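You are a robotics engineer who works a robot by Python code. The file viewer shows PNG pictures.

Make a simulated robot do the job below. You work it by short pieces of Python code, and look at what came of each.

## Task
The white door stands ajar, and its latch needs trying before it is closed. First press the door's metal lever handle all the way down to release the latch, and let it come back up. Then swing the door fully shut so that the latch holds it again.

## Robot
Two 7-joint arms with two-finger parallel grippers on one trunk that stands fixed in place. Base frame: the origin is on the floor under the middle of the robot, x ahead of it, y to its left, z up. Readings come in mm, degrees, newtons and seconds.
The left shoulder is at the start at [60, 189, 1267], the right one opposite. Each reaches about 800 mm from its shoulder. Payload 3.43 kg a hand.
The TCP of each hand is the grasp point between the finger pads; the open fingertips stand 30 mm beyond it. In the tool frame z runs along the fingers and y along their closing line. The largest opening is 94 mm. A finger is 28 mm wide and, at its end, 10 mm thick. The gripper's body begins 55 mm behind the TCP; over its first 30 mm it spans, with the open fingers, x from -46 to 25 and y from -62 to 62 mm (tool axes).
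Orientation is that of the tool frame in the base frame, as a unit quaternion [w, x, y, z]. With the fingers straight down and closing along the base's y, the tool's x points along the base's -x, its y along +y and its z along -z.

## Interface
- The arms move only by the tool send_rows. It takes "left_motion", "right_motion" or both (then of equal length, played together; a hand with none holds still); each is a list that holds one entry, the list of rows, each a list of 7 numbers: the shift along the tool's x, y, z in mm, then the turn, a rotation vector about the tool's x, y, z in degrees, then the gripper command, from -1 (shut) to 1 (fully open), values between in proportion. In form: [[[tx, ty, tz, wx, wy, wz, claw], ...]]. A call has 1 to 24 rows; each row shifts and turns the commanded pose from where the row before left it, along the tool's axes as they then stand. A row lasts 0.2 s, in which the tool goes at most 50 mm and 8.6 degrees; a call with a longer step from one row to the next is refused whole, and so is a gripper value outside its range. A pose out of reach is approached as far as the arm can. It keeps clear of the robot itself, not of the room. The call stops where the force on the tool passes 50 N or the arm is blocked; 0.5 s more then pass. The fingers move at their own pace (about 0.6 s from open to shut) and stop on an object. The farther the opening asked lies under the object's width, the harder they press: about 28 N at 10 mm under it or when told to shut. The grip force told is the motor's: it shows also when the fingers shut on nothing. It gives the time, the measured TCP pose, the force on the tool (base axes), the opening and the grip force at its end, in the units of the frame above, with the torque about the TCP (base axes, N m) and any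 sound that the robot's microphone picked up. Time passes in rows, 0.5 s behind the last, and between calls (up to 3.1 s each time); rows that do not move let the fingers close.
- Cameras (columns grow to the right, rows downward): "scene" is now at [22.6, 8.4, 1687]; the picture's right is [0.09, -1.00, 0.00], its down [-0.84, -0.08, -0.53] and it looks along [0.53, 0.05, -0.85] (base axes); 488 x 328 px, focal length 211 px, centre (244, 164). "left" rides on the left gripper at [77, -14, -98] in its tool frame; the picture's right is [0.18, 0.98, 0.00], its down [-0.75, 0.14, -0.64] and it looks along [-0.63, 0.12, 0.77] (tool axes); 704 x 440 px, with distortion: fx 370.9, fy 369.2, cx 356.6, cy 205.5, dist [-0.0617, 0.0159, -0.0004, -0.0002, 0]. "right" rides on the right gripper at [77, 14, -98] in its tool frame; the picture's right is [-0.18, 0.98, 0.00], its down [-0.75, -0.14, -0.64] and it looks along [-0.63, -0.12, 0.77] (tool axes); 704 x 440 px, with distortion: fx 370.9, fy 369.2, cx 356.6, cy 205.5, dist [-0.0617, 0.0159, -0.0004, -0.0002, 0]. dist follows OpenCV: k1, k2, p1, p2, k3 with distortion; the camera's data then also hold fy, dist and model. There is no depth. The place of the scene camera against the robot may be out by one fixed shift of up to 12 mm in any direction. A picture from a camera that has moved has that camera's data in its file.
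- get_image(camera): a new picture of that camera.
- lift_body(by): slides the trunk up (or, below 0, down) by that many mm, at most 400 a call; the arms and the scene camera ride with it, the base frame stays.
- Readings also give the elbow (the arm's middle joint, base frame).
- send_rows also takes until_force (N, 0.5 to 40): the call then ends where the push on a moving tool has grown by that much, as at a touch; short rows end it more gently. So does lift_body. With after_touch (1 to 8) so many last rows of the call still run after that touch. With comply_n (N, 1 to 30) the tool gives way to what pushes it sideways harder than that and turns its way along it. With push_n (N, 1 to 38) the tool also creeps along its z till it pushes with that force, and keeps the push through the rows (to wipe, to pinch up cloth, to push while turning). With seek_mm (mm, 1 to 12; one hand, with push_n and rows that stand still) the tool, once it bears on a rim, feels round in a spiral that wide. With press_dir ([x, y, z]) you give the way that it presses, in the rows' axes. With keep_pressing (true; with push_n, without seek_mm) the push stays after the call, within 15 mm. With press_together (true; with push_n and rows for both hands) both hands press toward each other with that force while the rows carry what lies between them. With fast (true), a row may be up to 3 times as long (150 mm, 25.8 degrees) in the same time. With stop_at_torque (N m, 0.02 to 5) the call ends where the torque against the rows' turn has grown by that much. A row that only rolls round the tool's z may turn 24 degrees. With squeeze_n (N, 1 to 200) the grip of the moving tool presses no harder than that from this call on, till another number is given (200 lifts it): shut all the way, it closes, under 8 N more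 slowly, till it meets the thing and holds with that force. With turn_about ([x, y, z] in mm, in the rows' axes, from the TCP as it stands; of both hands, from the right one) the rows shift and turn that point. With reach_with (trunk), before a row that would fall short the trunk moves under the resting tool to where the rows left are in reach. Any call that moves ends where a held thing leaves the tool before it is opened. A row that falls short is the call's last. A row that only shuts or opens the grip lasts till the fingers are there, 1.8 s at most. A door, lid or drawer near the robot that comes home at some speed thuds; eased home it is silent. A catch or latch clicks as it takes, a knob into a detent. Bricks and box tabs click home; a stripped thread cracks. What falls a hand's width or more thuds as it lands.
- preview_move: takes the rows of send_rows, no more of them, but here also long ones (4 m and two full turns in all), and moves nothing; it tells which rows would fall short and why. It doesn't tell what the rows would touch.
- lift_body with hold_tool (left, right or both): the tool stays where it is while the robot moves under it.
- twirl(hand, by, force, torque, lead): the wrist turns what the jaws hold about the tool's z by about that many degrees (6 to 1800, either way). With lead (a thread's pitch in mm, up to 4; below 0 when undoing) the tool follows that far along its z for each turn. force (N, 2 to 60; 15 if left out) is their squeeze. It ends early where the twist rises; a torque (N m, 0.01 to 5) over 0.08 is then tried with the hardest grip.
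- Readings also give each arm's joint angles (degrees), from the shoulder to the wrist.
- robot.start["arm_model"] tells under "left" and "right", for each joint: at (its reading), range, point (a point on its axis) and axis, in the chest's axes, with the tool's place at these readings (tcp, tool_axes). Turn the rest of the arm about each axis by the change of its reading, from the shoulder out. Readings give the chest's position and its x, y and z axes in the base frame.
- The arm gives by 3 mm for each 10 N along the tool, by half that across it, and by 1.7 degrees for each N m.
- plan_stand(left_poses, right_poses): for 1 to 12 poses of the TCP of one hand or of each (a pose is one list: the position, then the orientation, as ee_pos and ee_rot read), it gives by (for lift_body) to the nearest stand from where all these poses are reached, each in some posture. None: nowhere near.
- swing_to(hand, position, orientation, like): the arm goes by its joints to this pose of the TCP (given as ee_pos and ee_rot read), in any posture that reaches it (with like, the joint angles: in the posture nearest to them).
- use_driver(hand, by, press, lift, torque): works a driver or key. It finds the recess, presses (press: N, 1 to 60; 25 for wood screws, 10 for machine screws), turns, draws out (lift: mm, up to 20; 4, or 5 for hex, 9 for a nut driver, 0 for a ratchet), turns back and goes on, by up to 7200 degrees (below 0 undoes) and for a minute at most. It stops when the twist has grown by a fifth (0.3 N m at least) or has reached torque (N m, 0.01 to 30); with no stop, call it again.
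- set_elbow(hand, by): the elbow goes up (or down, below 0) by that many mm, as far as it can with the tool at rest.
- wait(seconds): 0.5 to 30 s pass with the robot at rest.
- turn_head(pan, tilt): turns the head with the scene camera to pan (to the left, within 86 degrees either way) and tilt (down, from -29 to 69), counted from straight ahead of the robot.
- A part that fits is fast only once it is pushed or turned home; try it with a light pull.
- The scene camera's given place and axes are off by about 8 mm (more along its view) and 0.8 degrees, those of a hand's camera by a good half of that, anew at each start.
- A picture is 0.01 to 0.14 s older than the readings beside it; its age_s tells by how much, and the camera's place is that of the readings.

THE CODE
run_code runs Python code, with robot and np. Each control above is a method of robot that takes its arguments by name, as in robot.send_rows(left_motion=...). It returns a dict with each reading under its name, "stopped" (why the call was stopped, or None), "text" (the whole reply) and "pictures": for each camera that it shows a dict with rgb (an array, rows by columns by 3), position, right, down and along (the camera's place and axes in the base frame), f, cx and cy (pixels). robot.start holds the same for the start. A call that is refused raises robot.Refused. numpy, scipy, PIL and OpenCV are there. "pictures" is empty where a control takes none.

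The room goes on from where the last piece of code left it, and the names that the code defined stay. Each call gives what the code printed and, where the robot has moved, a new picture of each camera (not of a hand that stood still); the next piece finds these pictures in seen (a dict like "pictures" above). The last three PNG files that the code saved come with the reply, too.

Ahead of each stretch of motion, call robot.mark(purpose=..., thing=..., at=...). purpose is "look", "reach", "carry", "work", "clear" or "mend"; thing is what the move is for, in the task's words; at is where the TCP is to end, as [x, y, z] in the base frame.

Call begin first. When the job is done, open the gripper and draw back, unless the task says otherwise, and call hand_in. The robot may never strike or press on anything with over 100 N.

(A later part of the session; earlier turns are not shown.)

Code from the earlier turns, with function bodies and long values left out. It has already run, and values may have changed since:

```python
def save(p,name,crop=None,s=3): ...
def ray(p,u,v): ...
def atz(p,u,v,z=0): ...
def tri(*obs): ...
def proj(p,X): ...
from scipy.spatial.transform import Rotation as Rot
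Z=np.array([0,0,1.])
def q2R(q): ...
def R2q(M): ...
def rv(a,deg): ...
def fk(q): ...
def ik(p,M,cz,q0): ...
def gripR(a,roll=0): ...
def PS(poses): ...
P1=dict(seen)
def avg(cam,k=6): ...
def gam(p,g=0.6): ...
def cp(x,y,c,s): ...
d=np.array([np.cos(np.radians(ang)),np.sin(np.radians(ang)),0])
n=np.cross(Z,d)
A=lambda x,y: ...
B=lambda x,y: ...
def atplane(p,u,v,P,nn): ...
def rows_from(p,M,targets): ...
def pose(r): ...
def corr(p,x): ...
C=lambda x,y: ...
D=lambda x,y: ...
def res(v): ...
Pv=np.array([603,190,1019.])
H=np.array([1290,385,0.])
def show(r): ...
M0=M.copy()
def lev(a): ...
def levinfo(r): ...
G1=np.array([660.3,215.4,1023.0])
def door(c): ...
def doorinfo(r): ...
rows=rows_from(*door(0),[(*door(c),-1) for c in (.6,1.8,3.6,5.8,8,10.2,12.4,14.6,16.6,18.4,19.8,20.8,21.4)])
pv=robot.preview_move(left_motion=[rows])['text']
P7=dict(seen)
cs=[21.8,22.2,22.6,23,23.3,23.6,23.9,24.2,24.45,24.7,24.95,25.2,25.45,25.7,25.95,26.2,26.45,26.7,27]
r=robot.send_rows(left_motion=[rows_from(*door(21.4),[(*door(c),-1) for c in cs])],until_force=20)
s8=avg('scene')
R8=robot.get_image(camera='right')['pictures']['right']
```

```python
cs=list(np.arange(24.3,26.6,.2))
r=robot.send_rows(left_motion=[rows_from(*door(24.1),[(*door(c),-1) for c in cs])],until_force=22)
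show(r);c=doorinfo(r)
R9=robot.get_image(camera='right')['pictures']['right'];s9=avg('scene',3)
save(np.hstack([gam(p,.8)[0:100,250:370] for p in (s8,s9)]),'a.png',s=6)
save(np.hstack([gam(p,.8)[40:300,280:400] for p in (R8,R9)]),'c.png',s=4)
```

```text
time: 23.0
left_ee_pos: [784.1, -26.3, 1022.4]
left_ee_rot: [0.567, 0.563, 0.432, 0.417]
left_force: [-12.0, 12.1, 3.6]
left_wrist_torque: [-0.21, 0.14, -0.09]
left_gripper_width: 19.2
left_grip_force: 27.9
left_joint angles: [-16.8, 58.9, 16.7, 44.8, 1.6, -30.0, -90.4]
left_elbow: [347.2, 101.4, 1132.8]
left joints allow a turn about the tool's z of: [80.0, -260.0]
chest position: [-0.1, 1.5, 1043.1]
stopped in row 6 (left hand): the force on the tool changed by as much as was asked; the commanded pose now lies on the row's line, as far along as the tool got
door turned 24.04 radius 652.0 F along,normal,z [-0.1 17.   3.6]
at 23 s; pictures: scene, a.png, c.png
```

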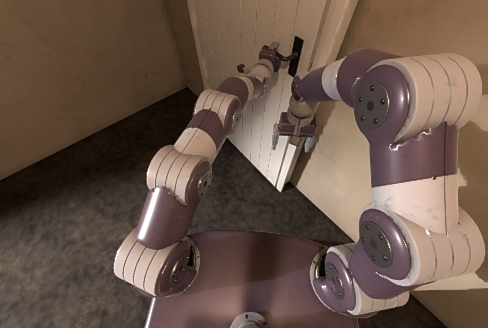

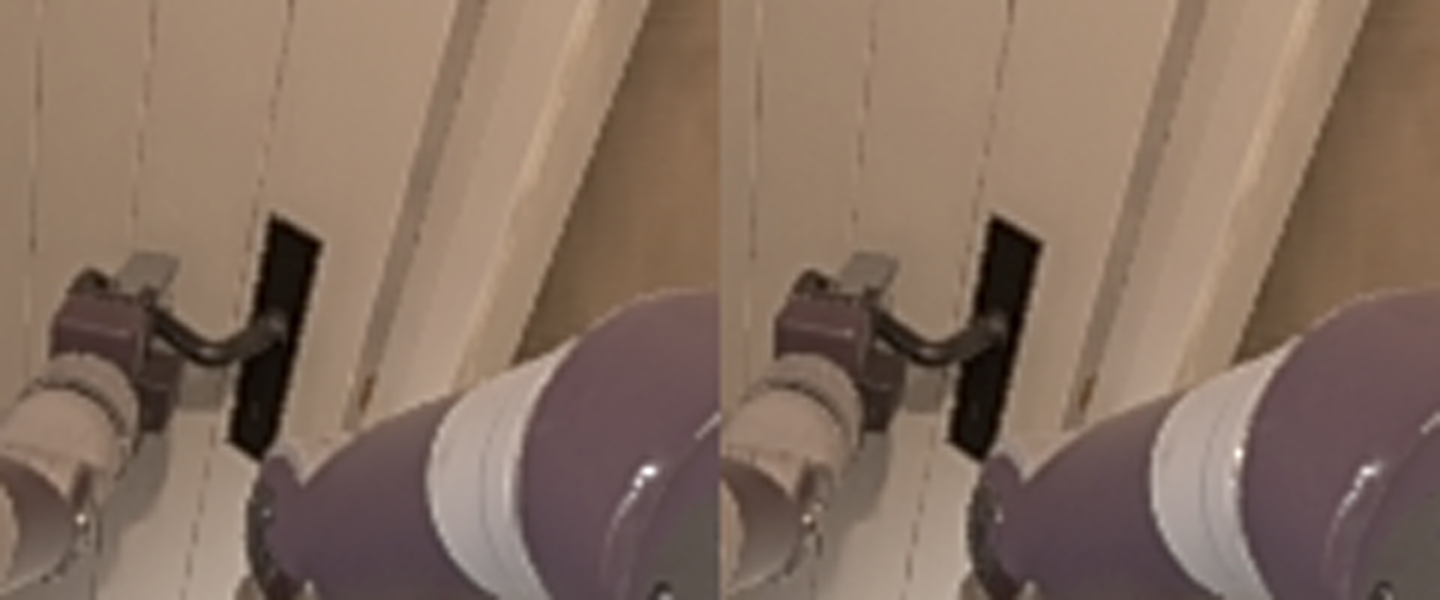

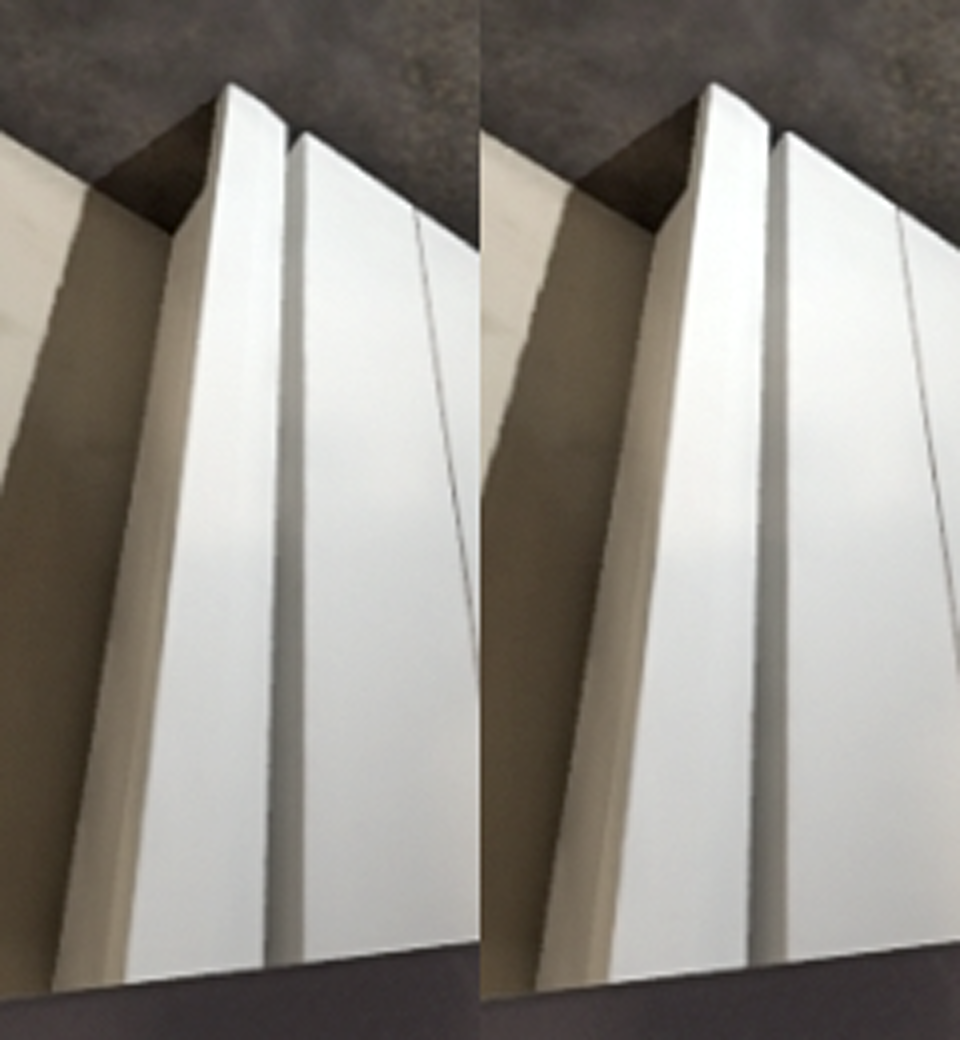

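```python
from scipy.ndimage import map_coordinates
Ra=avg('right',6);sa=avg('scene',8)
def edge(p,a,b,w=4,N=40):
    g=p['rgb'].astype(float).mean(2);a=np.array(a,float);b=np.array(b,float);t=(b-a)/np.linalg.norm(b-a);m=np.array([-t[1],t[0]]);out=[]
    s=np.arange(-w,w+.01,.25)
    for k in np.linspace(0,1,N):
        c=a+(b-a)*k;v=map_coordinates(g,[c[1]+s*m[1],c[0]+s*m[0]],order=1);dv=np.abs(np.gradient(v));i=dv.argmax()
        sel=np.abs(s-s[i])<=1.5;out.append(c+m*(s[sel]*dv[sel]).sum()/dv[sel].sum())
    return np.array(out)
def line(p,a,b,z):
    X=np.array([atz(p,u,v,z)[:2] for u,v in edge(p,a,b)]);m=X.mean(0);_,sv,V=np.linalg.svd(X-m);t=V[0]*np.sign(V[0][0])
    print(round(np.degrees(np.arctan2(t[1],t[0])),2),X[0].round(),X[-1].round(),'rms',round(sv[1]/len(X)**.5,2),'offset',round(m@[-.7071,.7071],1))
line(Ra,(165,4),(298,83),0);line(Ra,(360,76),(485,165),8)
for xy in [(888-600,103),(925-600,125),(958-600,155)]: print(atz(Ra,*cp(*xy,(280,40),5))[:2]@[-.7071,.7071])
save(gam(sa),'a.png',crop=(160,60,360,260),s=6)
print(r['text'])
```

```text
45.44 [ 451. -602.] [ 722. -326.] rms 0.17 offset -742.9
43.95 [ 730. -144.] [1100.  213.] rms 0.2 offset -622.1
-622.1895784492123
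-620.9135297580411
-624.6610681418655
time: 23.0
left_ee_pos: [784.1, -26.3, 1022.4]
left_ee_rot: [0.567, 0.563, 0.432, 0.417]
left_force: [-12.0, 12.1, 3.6]
left_wrist_torque: [-0.21, 0.14, -0.09]
left_gripper_width: 19.2
left_grip_force: 27.9
left_joint angles: [-16.8, 58.9, 16.7, 44.8, 1.6, -30.0, -90.4]
left_elbow: [347.2, 101.4, 1132.8]
right_ee_pos: [429.4, -95.0, 941.7]
right_ee_rot: [-0.001, 0.001, 1.0, -0.001]
right_force: [0.2, 0.1, 0.4]
right_wrist_torque: [0.01, 0.03, 0.0]
right_gripper_width: 93.7
right_grip_force: 0.1
right_joint angles: [-14.1, 10.9, 27.7, 93.2, 0.0, 48.2, 14.2]
right_elbow: [213.4, -151.4, 1302.3]
left joints allow a turn about the tool's z of: [80.0, -260.0]
trunk travel left (down, up): [-616.0, 374.0]
chest position: [-0.1, 1.5, 1043.1]
chest axes: [[1.0, -0.0006, -0.0006], [0.0006, 1.0, -0.0016], [0.0006, 0.0016, 1.0]]
head pan, tilt: [5.4, 57.7]
stopped in row 6 (left hand): the force on the tool changed by as much as was asked; the commanded pose now lies on the row's line, as far along as the tool got
at 23 s; pictures: a.png
```

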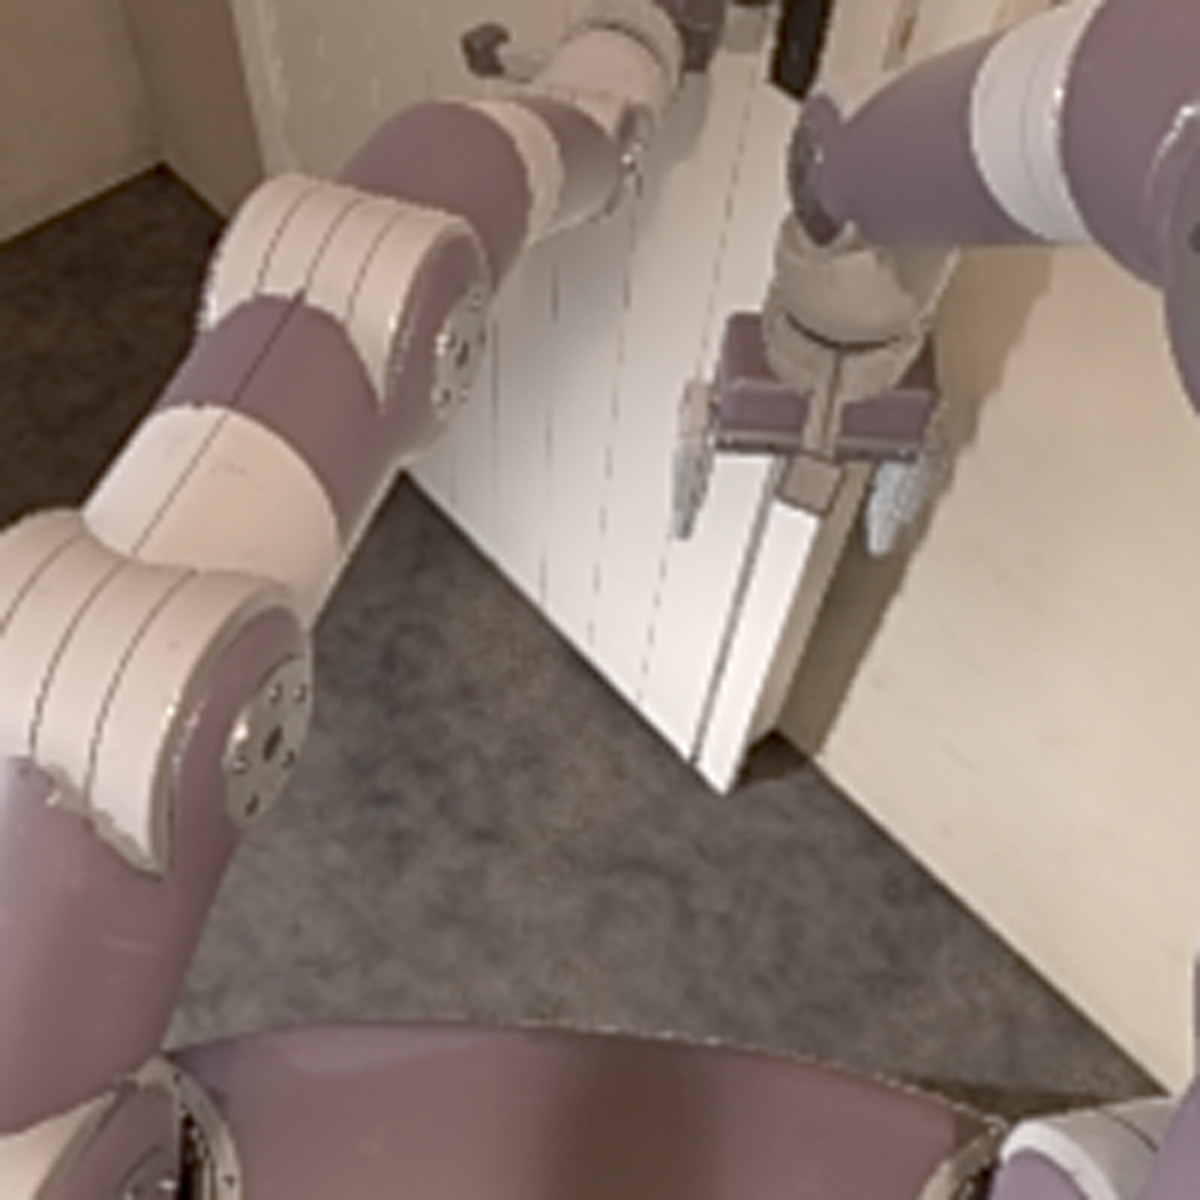

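```python
def both(c,a):
    Rd=rv(n,a);Rc=rv(Z,c);return H+Rc@(Pv+Rd@(G1-Pv)-H),Rc@Rd@M0
seq=[(23.9,1),(23.85,6),(23.85,13),(23.85,20),(23.85,27),(23.9,33),(24.05,37),(24.3,38)]+[(c,38) for c in np.arange(24.55,26.9,.25)]
q=np.array(r['left_joint angles'])
for c,a in seq:
    q,e=ik(*both(c,a),1043,q);print(round(c,2),a,q.round(),round(e,1))
p,Mc=pose(r);print(p-both(24.04,0)[0],np.degrees(Rot.from_matrix(Mc@both(24.04,0)[1].T).as_rotvec()))
rows=rows_from(*both(24.2,0),[(*both(c,a),-1) for c,a in seq])
print(robot.preview_move(left_motion=[rows])['text'])
```

```text
23.9 1 [-16.  59.  17.  45.  -3. -30. -86.] 0.0
23.85 6 [-16.  59.  16.  45.  -4. -28. -81.] 0.0
23.85 13 [-16.  59.  15.  46.  -6. -24. -73.] 0.0
23.85 20 [-16.  59.  14.  47. -10. -21. -63.] 0.0
23.85 27 [-16.  60.  12.  48. -16. -18. -52.] 0.0
23.9 33 [-15.  61.   9.  50. -23. -16. -39.] 0.0
24.05 37 [-15.  63.   5.  51. -29. -14. -30.] 0.0
24.3 38 [-16.  64.   4.  50. -31. -13. -27.] 0.0
24.55 38 [-16.  65.   4.  49. -30. -12. -27.] 0.0
24.8 38 [-16.  66.   3.  48. -30. -11. -28.] 0.0
25.05 38 [-16.  66.   3.  47. -30. -11. -28.] 0.0
25.3 38 [-17.  67.   2.  46. -30. -10. -28.] 0.0
25.55 38 [-17.  68.   2.  44. -29.  -9. -28.] 0.0
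25.8 38 [-17.  69.   1.  43. -29.  -8. -27.] 0.0
26.05 38 [-17.  71.   0.  42. -30.  -7. -27.] 0.0
26.3 38 [-18.  72.  -1.  41. -30.  -6. -26.] 0.0
26.55 38 [-18.  74.  -2.  40. -31.  -5. -25.] 0.0
26.8 38 [-18.  76.  -5.  39. -33.  -4. -23.] 0.0
[ 0.08994308  0.11272161 -0.6       ] [-0.9795233   0.79033566  1.4970252 ]
every row is in reach
at 23 s; pictures: scene
```

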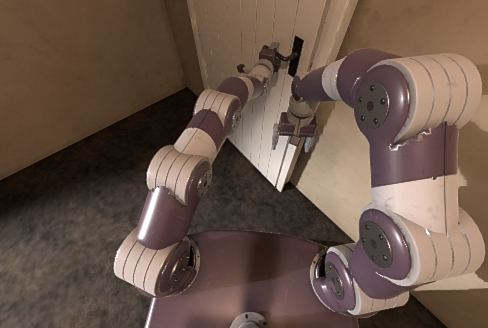

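```python
robot.mark(purpose="work",thing="white door",at=[float(v) for v in both(25.4,38)[0].round()])
pb,Mb=both(24.3,0)
r=robot.send_rows(left_motion=[rows_from(pb,rv(Z,1.0)@Mb,[(*both(c,a),-1) for c,a in [(23.9,1),(23.85,6),(23.85,13),(23.85,20),(23.85,27),(23.85,33),(23.9,38)]])])
show(r);print(pose(r)[0]-both(23.9,38)[0])
if r['stopped'] is None and np.linalg.norm(r['left_force'])<15:
    r=robot.send_rows(left_motion=[rows_from(*both(23.9,38),[(*both(c,38),-1) for c in np.arange(24.15,26.9,.25)])],until_force=15)
    show(r)
def cang(r,a):
    v=pose(r)[0]-H;v0=both(0,a)[0]-H;c=np.degrees(np.arctan2(np.cross(v0,v)[2],v0[:2]@v[:2]))
    print('door',round(c,2),'F along,normal,z',(np.c_[rv(Z,c)@d,rv(Z,c)@n,Z].T@np.array(r['left_force'])).round(1),'err',(pose(r)[0]-both(c,a)[0]).round(1),np.degrees(Rot.from_matrix(pose(r)[1]@both(c,a)[1].T).as_rotvec()).round(1));return c
c=cang(r,38)
R10=avg('right',3);s10=avg('scene',3)
line(R10,(165,4),(298,83),0);line(R10,(358,79),(483,166),8)
save(np.hstack([gam(p,.8)[0:100,250:370] for p in (s9,s10)]),'a.png',s=6)
save(np.hstack([gam(p,.8)[40:300,280:400] for p in (R9,R10)]),'c.png',s=4)
```

```text
time: 24.9
left_ee_pos: [775.0, -32.8, 985.5]
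left_ee_rot: [0.571, 0.506, 0.626, 0.164]
left_force: [2.1, 1.6, 5.2]
left_wrist_torque: [0.08, 0.12, -0.13]
left_gripper_width: 19.1
left_grip_force: 28.2
left_joint angles: [-15.3, 61.1, 6.5, 51.7, -31.6, -14.0, -26.4]
left_elbow: [349.6, 110.0, 1146.9]
left joints allow a turn about the tool's z of: [240.0, -200.0]
chest position: [1.7, 0.9, 1042.8]
[-0.26512534 -0.096911    1.85955331]
time: 27.4
left_ee_pos: [787.2, -47.0, 985.2]
left_ee_rot: [0.572, 0.494, 0.633, 0.17]
left_force: [-7.4, 8.2, 7.4]
left_wrist_torque: [-0.11, -0.06, -0.15]
left_gripper_width: 19.2
left_grip_force: 28.4
left_joint angles: [-16.8, 66.8, 3.8, 44.0, -29.0, -8.9, -27.3]
left_elbow: [353.9, 99.3, 1124.4]
left joints allow a turn about the tool's z of: [280.0, -200.0]
chest position: [2.1, 1.3, 1044.4]
heard: click
stopped in row 10 (left hand): the force on the tool changed by as much as was asked; the commanded pose now lies on the row's line, as far along as the tool got
door 25.51 F along,normal,z [ 0.7 11.   7.4] err [-0.  -0.   1.6] [-0.8  0.3  0.3]
45.41 [ 451. -601.] [ 723. -326.] rms 0.17 offset -742.9
45.39 [ 744. -157.] [1103.  207.] rms 0.24 offset -635.6
at 27 s; pictures: scene, left, a.png, c.png
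```

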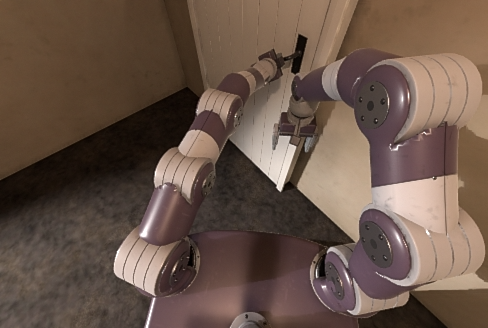

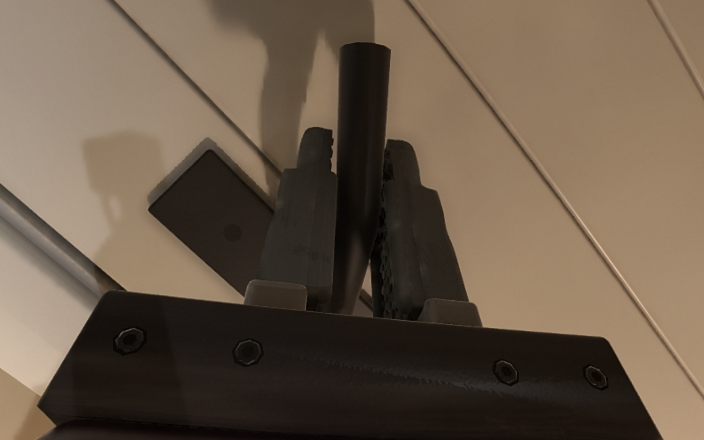

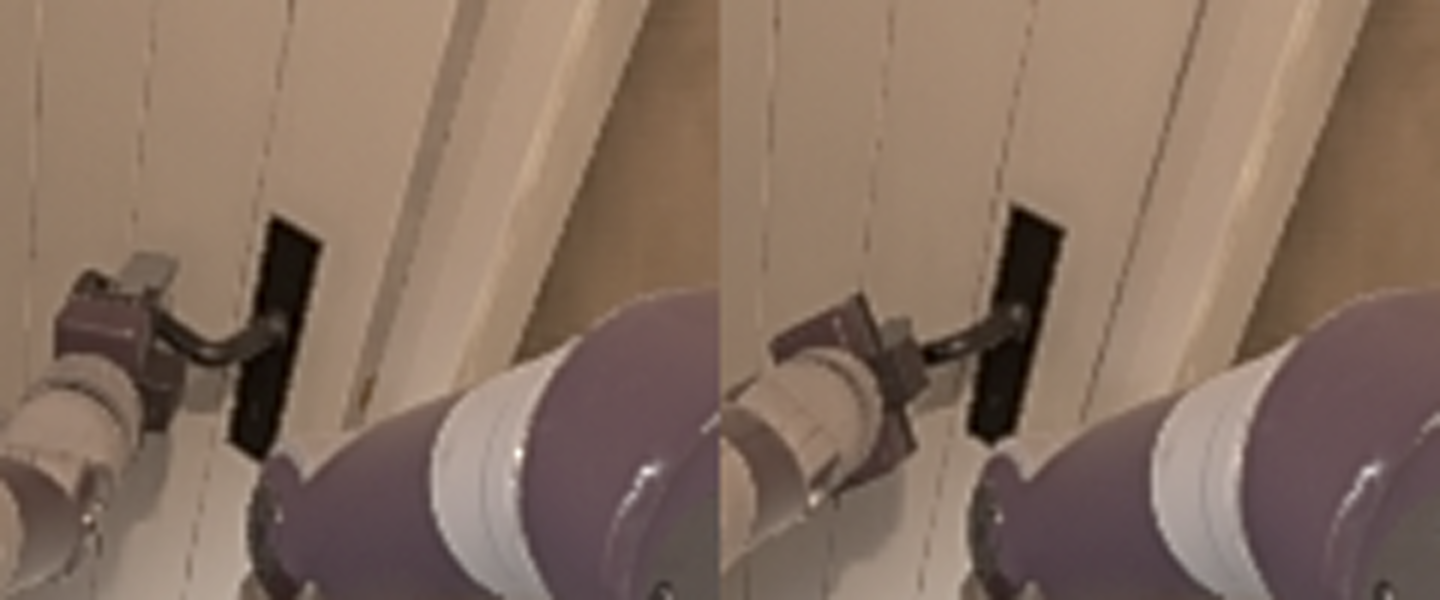

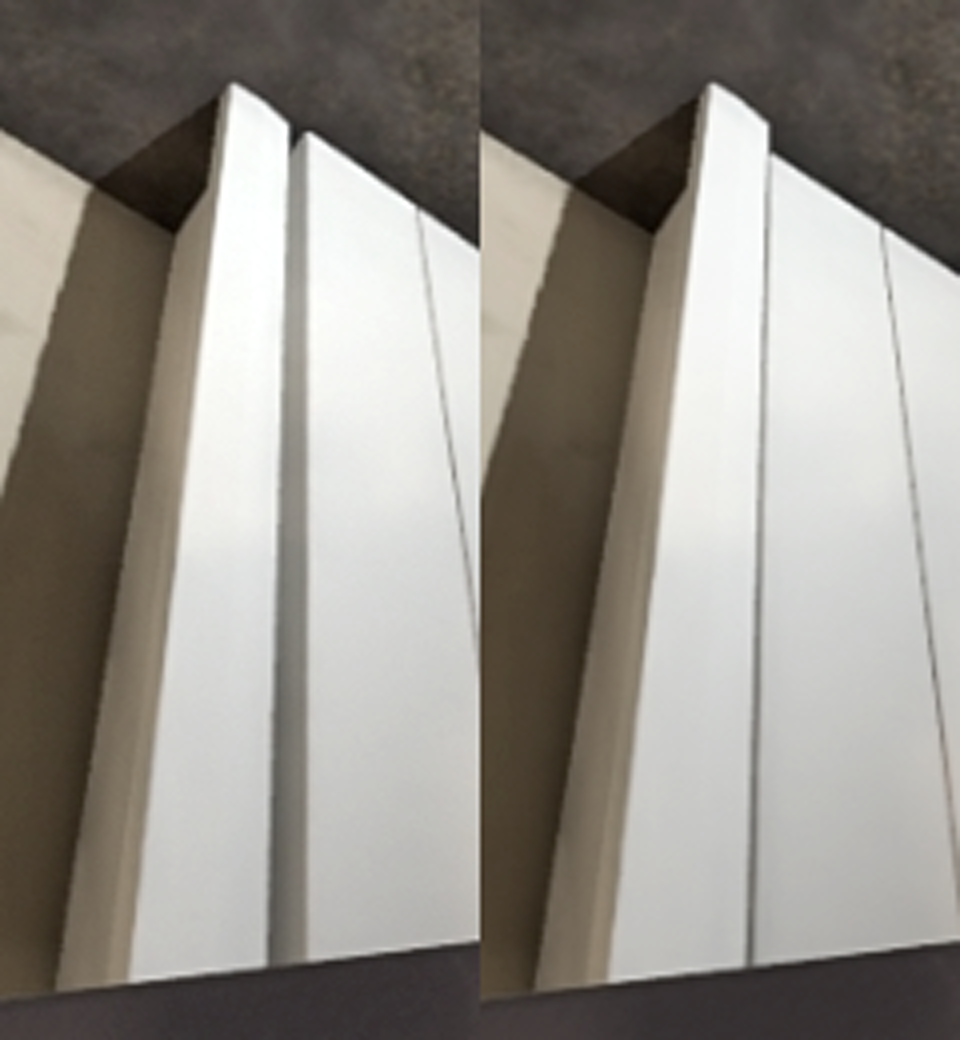

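```python
robot.mark(purpose="work",thing="door's lever handle",at=[float(v) for v in both(25.5,0)[0].round()])
r=robot.send_rows(left_motion=[rows_from(*both(25.7,38),[(*both(25.7,a),-1) for a in (34,28,21,14,8,4,1.5,0)])])
show(r);c=cang(r,0)
```

```text
time: 29.3
left_ee_pos: [794.2, -38.1, 1023.1]
left_ee_rot: [0.563, 0.56, 0.437, 0.423]
left_force: [-0.7, 5.5, 6.3]
left_wrist_torque: [-0.17, 0.23, -0.1]
left_gripper_width: 19.2
left_grip_force: 28.3
left_joint angles: [-18.0, 61.3, 23.3, 28.5, 7.4, -22.7, -95.7]
left_elbow: [348.7, 96.3, 1101.0]
left joints allow a turn about the tool's z of: [70.0, -270.0]
chest position: [3.1, 1.3, 1043.2]
heard: thud
door 25.4 F along,normal,z [3.4 4.3 6.3] err [0.3 0.2 0.1] [-0.9  0.8  1.2]
at 29 s; pictures: scene, left
```

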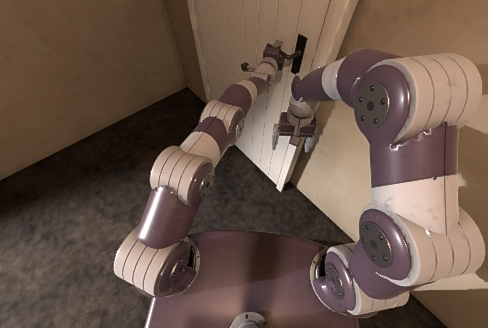

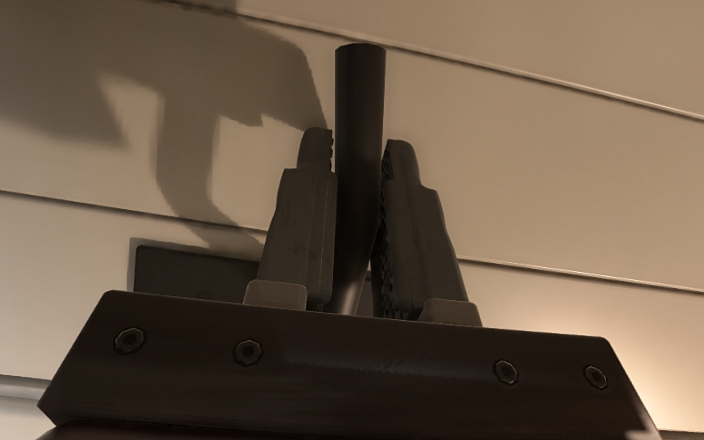

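```python
robot.mark(purpose="work",thing="white door",at=[float(v) for v in both(25.1,0)[0].round()])
r=robot.send_rows(left_motion=[rows_from(*both(25.6,0),[(*both(c,0),-1) for c in np.arange(25.4,24.1,-.2)])],until_force=13)
show(r);c=cang(r,0)
R11=avg('right',3)
line(R11,(165,4),(298,83),0);line(R11,(358,79),(483,166),8)
```

```text
time: 31.0
left_ee_pos: [793.3, -37.6, 1021.0]
left_ee_rot: [0.563, 0.562, 0.435, 0.421]
left_force: [3.1, -2.7, -0.9]
left_wrist_torque: [-0.04, 0.14, 0.0]
left_gripper_width: 19.2
left_grip_force: 28.1
left_joint angles: [-17.8, 59.1, 25.2, 29.7, 6.0, -23.6, -94.5]
left_elbow: [342.8, 98.5, 1106.2]
left joints allow a turn about the tool's z of: [70.0, -270.0]
chest position: [3.8, -1.3, 1043.6]
stopped in row 6 (left hand): the force on the tool changed by as much as was asked; the commanded pose now lies on the row's line, as far along as the tool got
door 25.32 F along,normal,z [ 0.2 -4.1 -0.9] err [-0. -0. -2.] [-0.7  0.9  0.9]
45.53 [ 452. -598.] [ 723. -322.] rms 0.17 offset -740.7
45.36 [ 742. -152.] [1101.  211.] rms 0.25 offset -631.0
at 31 s; pictures: scene
```

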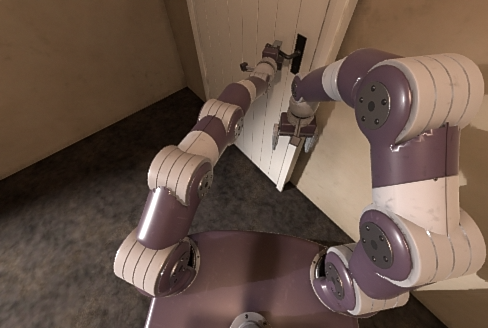

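```python
p,Mc=pose(r);z=Mc[:,2];x=Mc[:,0]
T=[(p,Mc,.2),(p-3*z,Mc,.7),(p-18*z,Mc,1),(p-48*z+4*x,Mc,1),(p-85*z+18*x,Mc,1),(p-115*z+36*x,Mc,1),(p-130*z+47*x,Mc,1)]
rows=rows_from(p,Mc,T)
pv=robot.preview_move(left_motion=[rows])['text'];print(pv)
if 'would fall short' not in pv:
    robot.mark(purpose="clear",thing="door's lever handle",at=[float(v) for v in T[-1][0].round()])
    r=robot.send_rows(left_motion=[rows]);show(r)
R12=avg('right',3);s12=avg('scene',3)
line(R12,(165,4),(298,83),0);line(R12,(358,79),(483,166),8)
save(gam(s12,.8),'a.png',crop=(170,0,370,210),s=5)
```

```text
every row is in reach
time: 34.2
left_ee_pos: [679.8, 45.2, 1024.0]
left_ee_rot: [0.563, 0.562, 0.434, 0.423]
left_force: [-1.0, 0.1, -0.5]
left_wrist_torque: [0.02, 0.02, -0.01]
left_gripper_width: 94.0
left_grip_force: 0.1
left_joint angles: [-12.0, 20.6, 54.7, 61.2, -4.7, -46.3, -85.9]
left_elbow: [272.6, 145.4, 1201.0]
left joints allow a turn about the tool's z of: [80.0, -250.0]
chest position: [1.5, 1.0, 1043.4]
45.26 [ 450. -601.] [ 723. -327.] rms 0.18 offset -742.7
45.09 [ 743. -156.] [1104.  206.] rms 0.26 offset -635.4
at 34 s; pictures: scene, left, a.png
```

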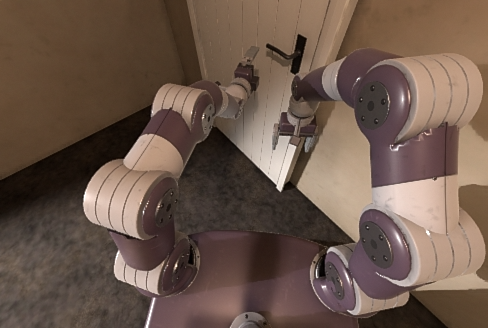

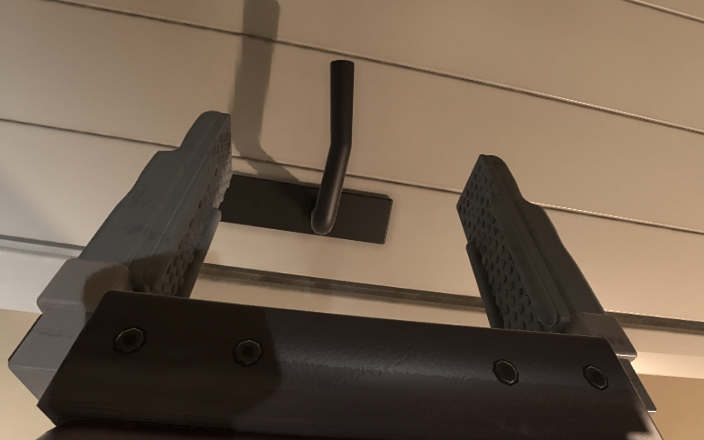

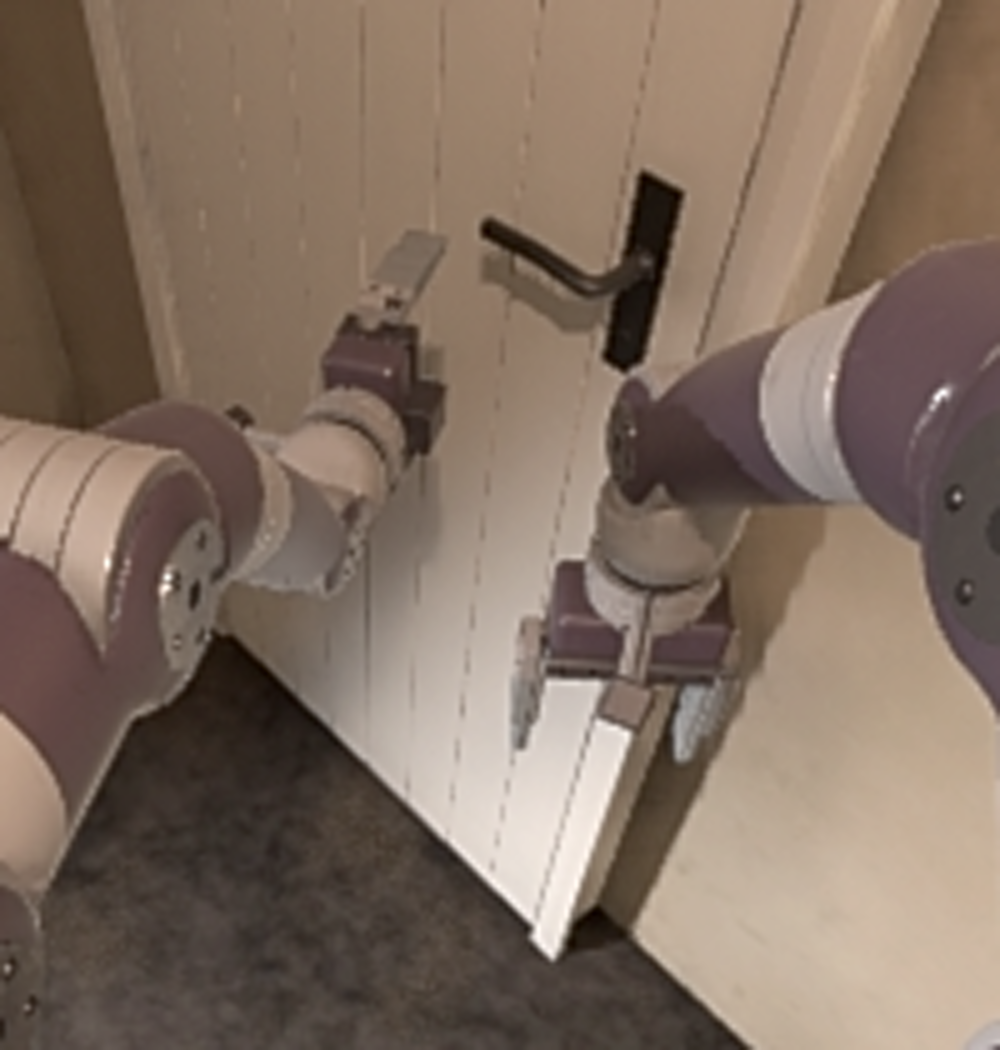

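Request:
hand_in()

```text
Handed in.
```

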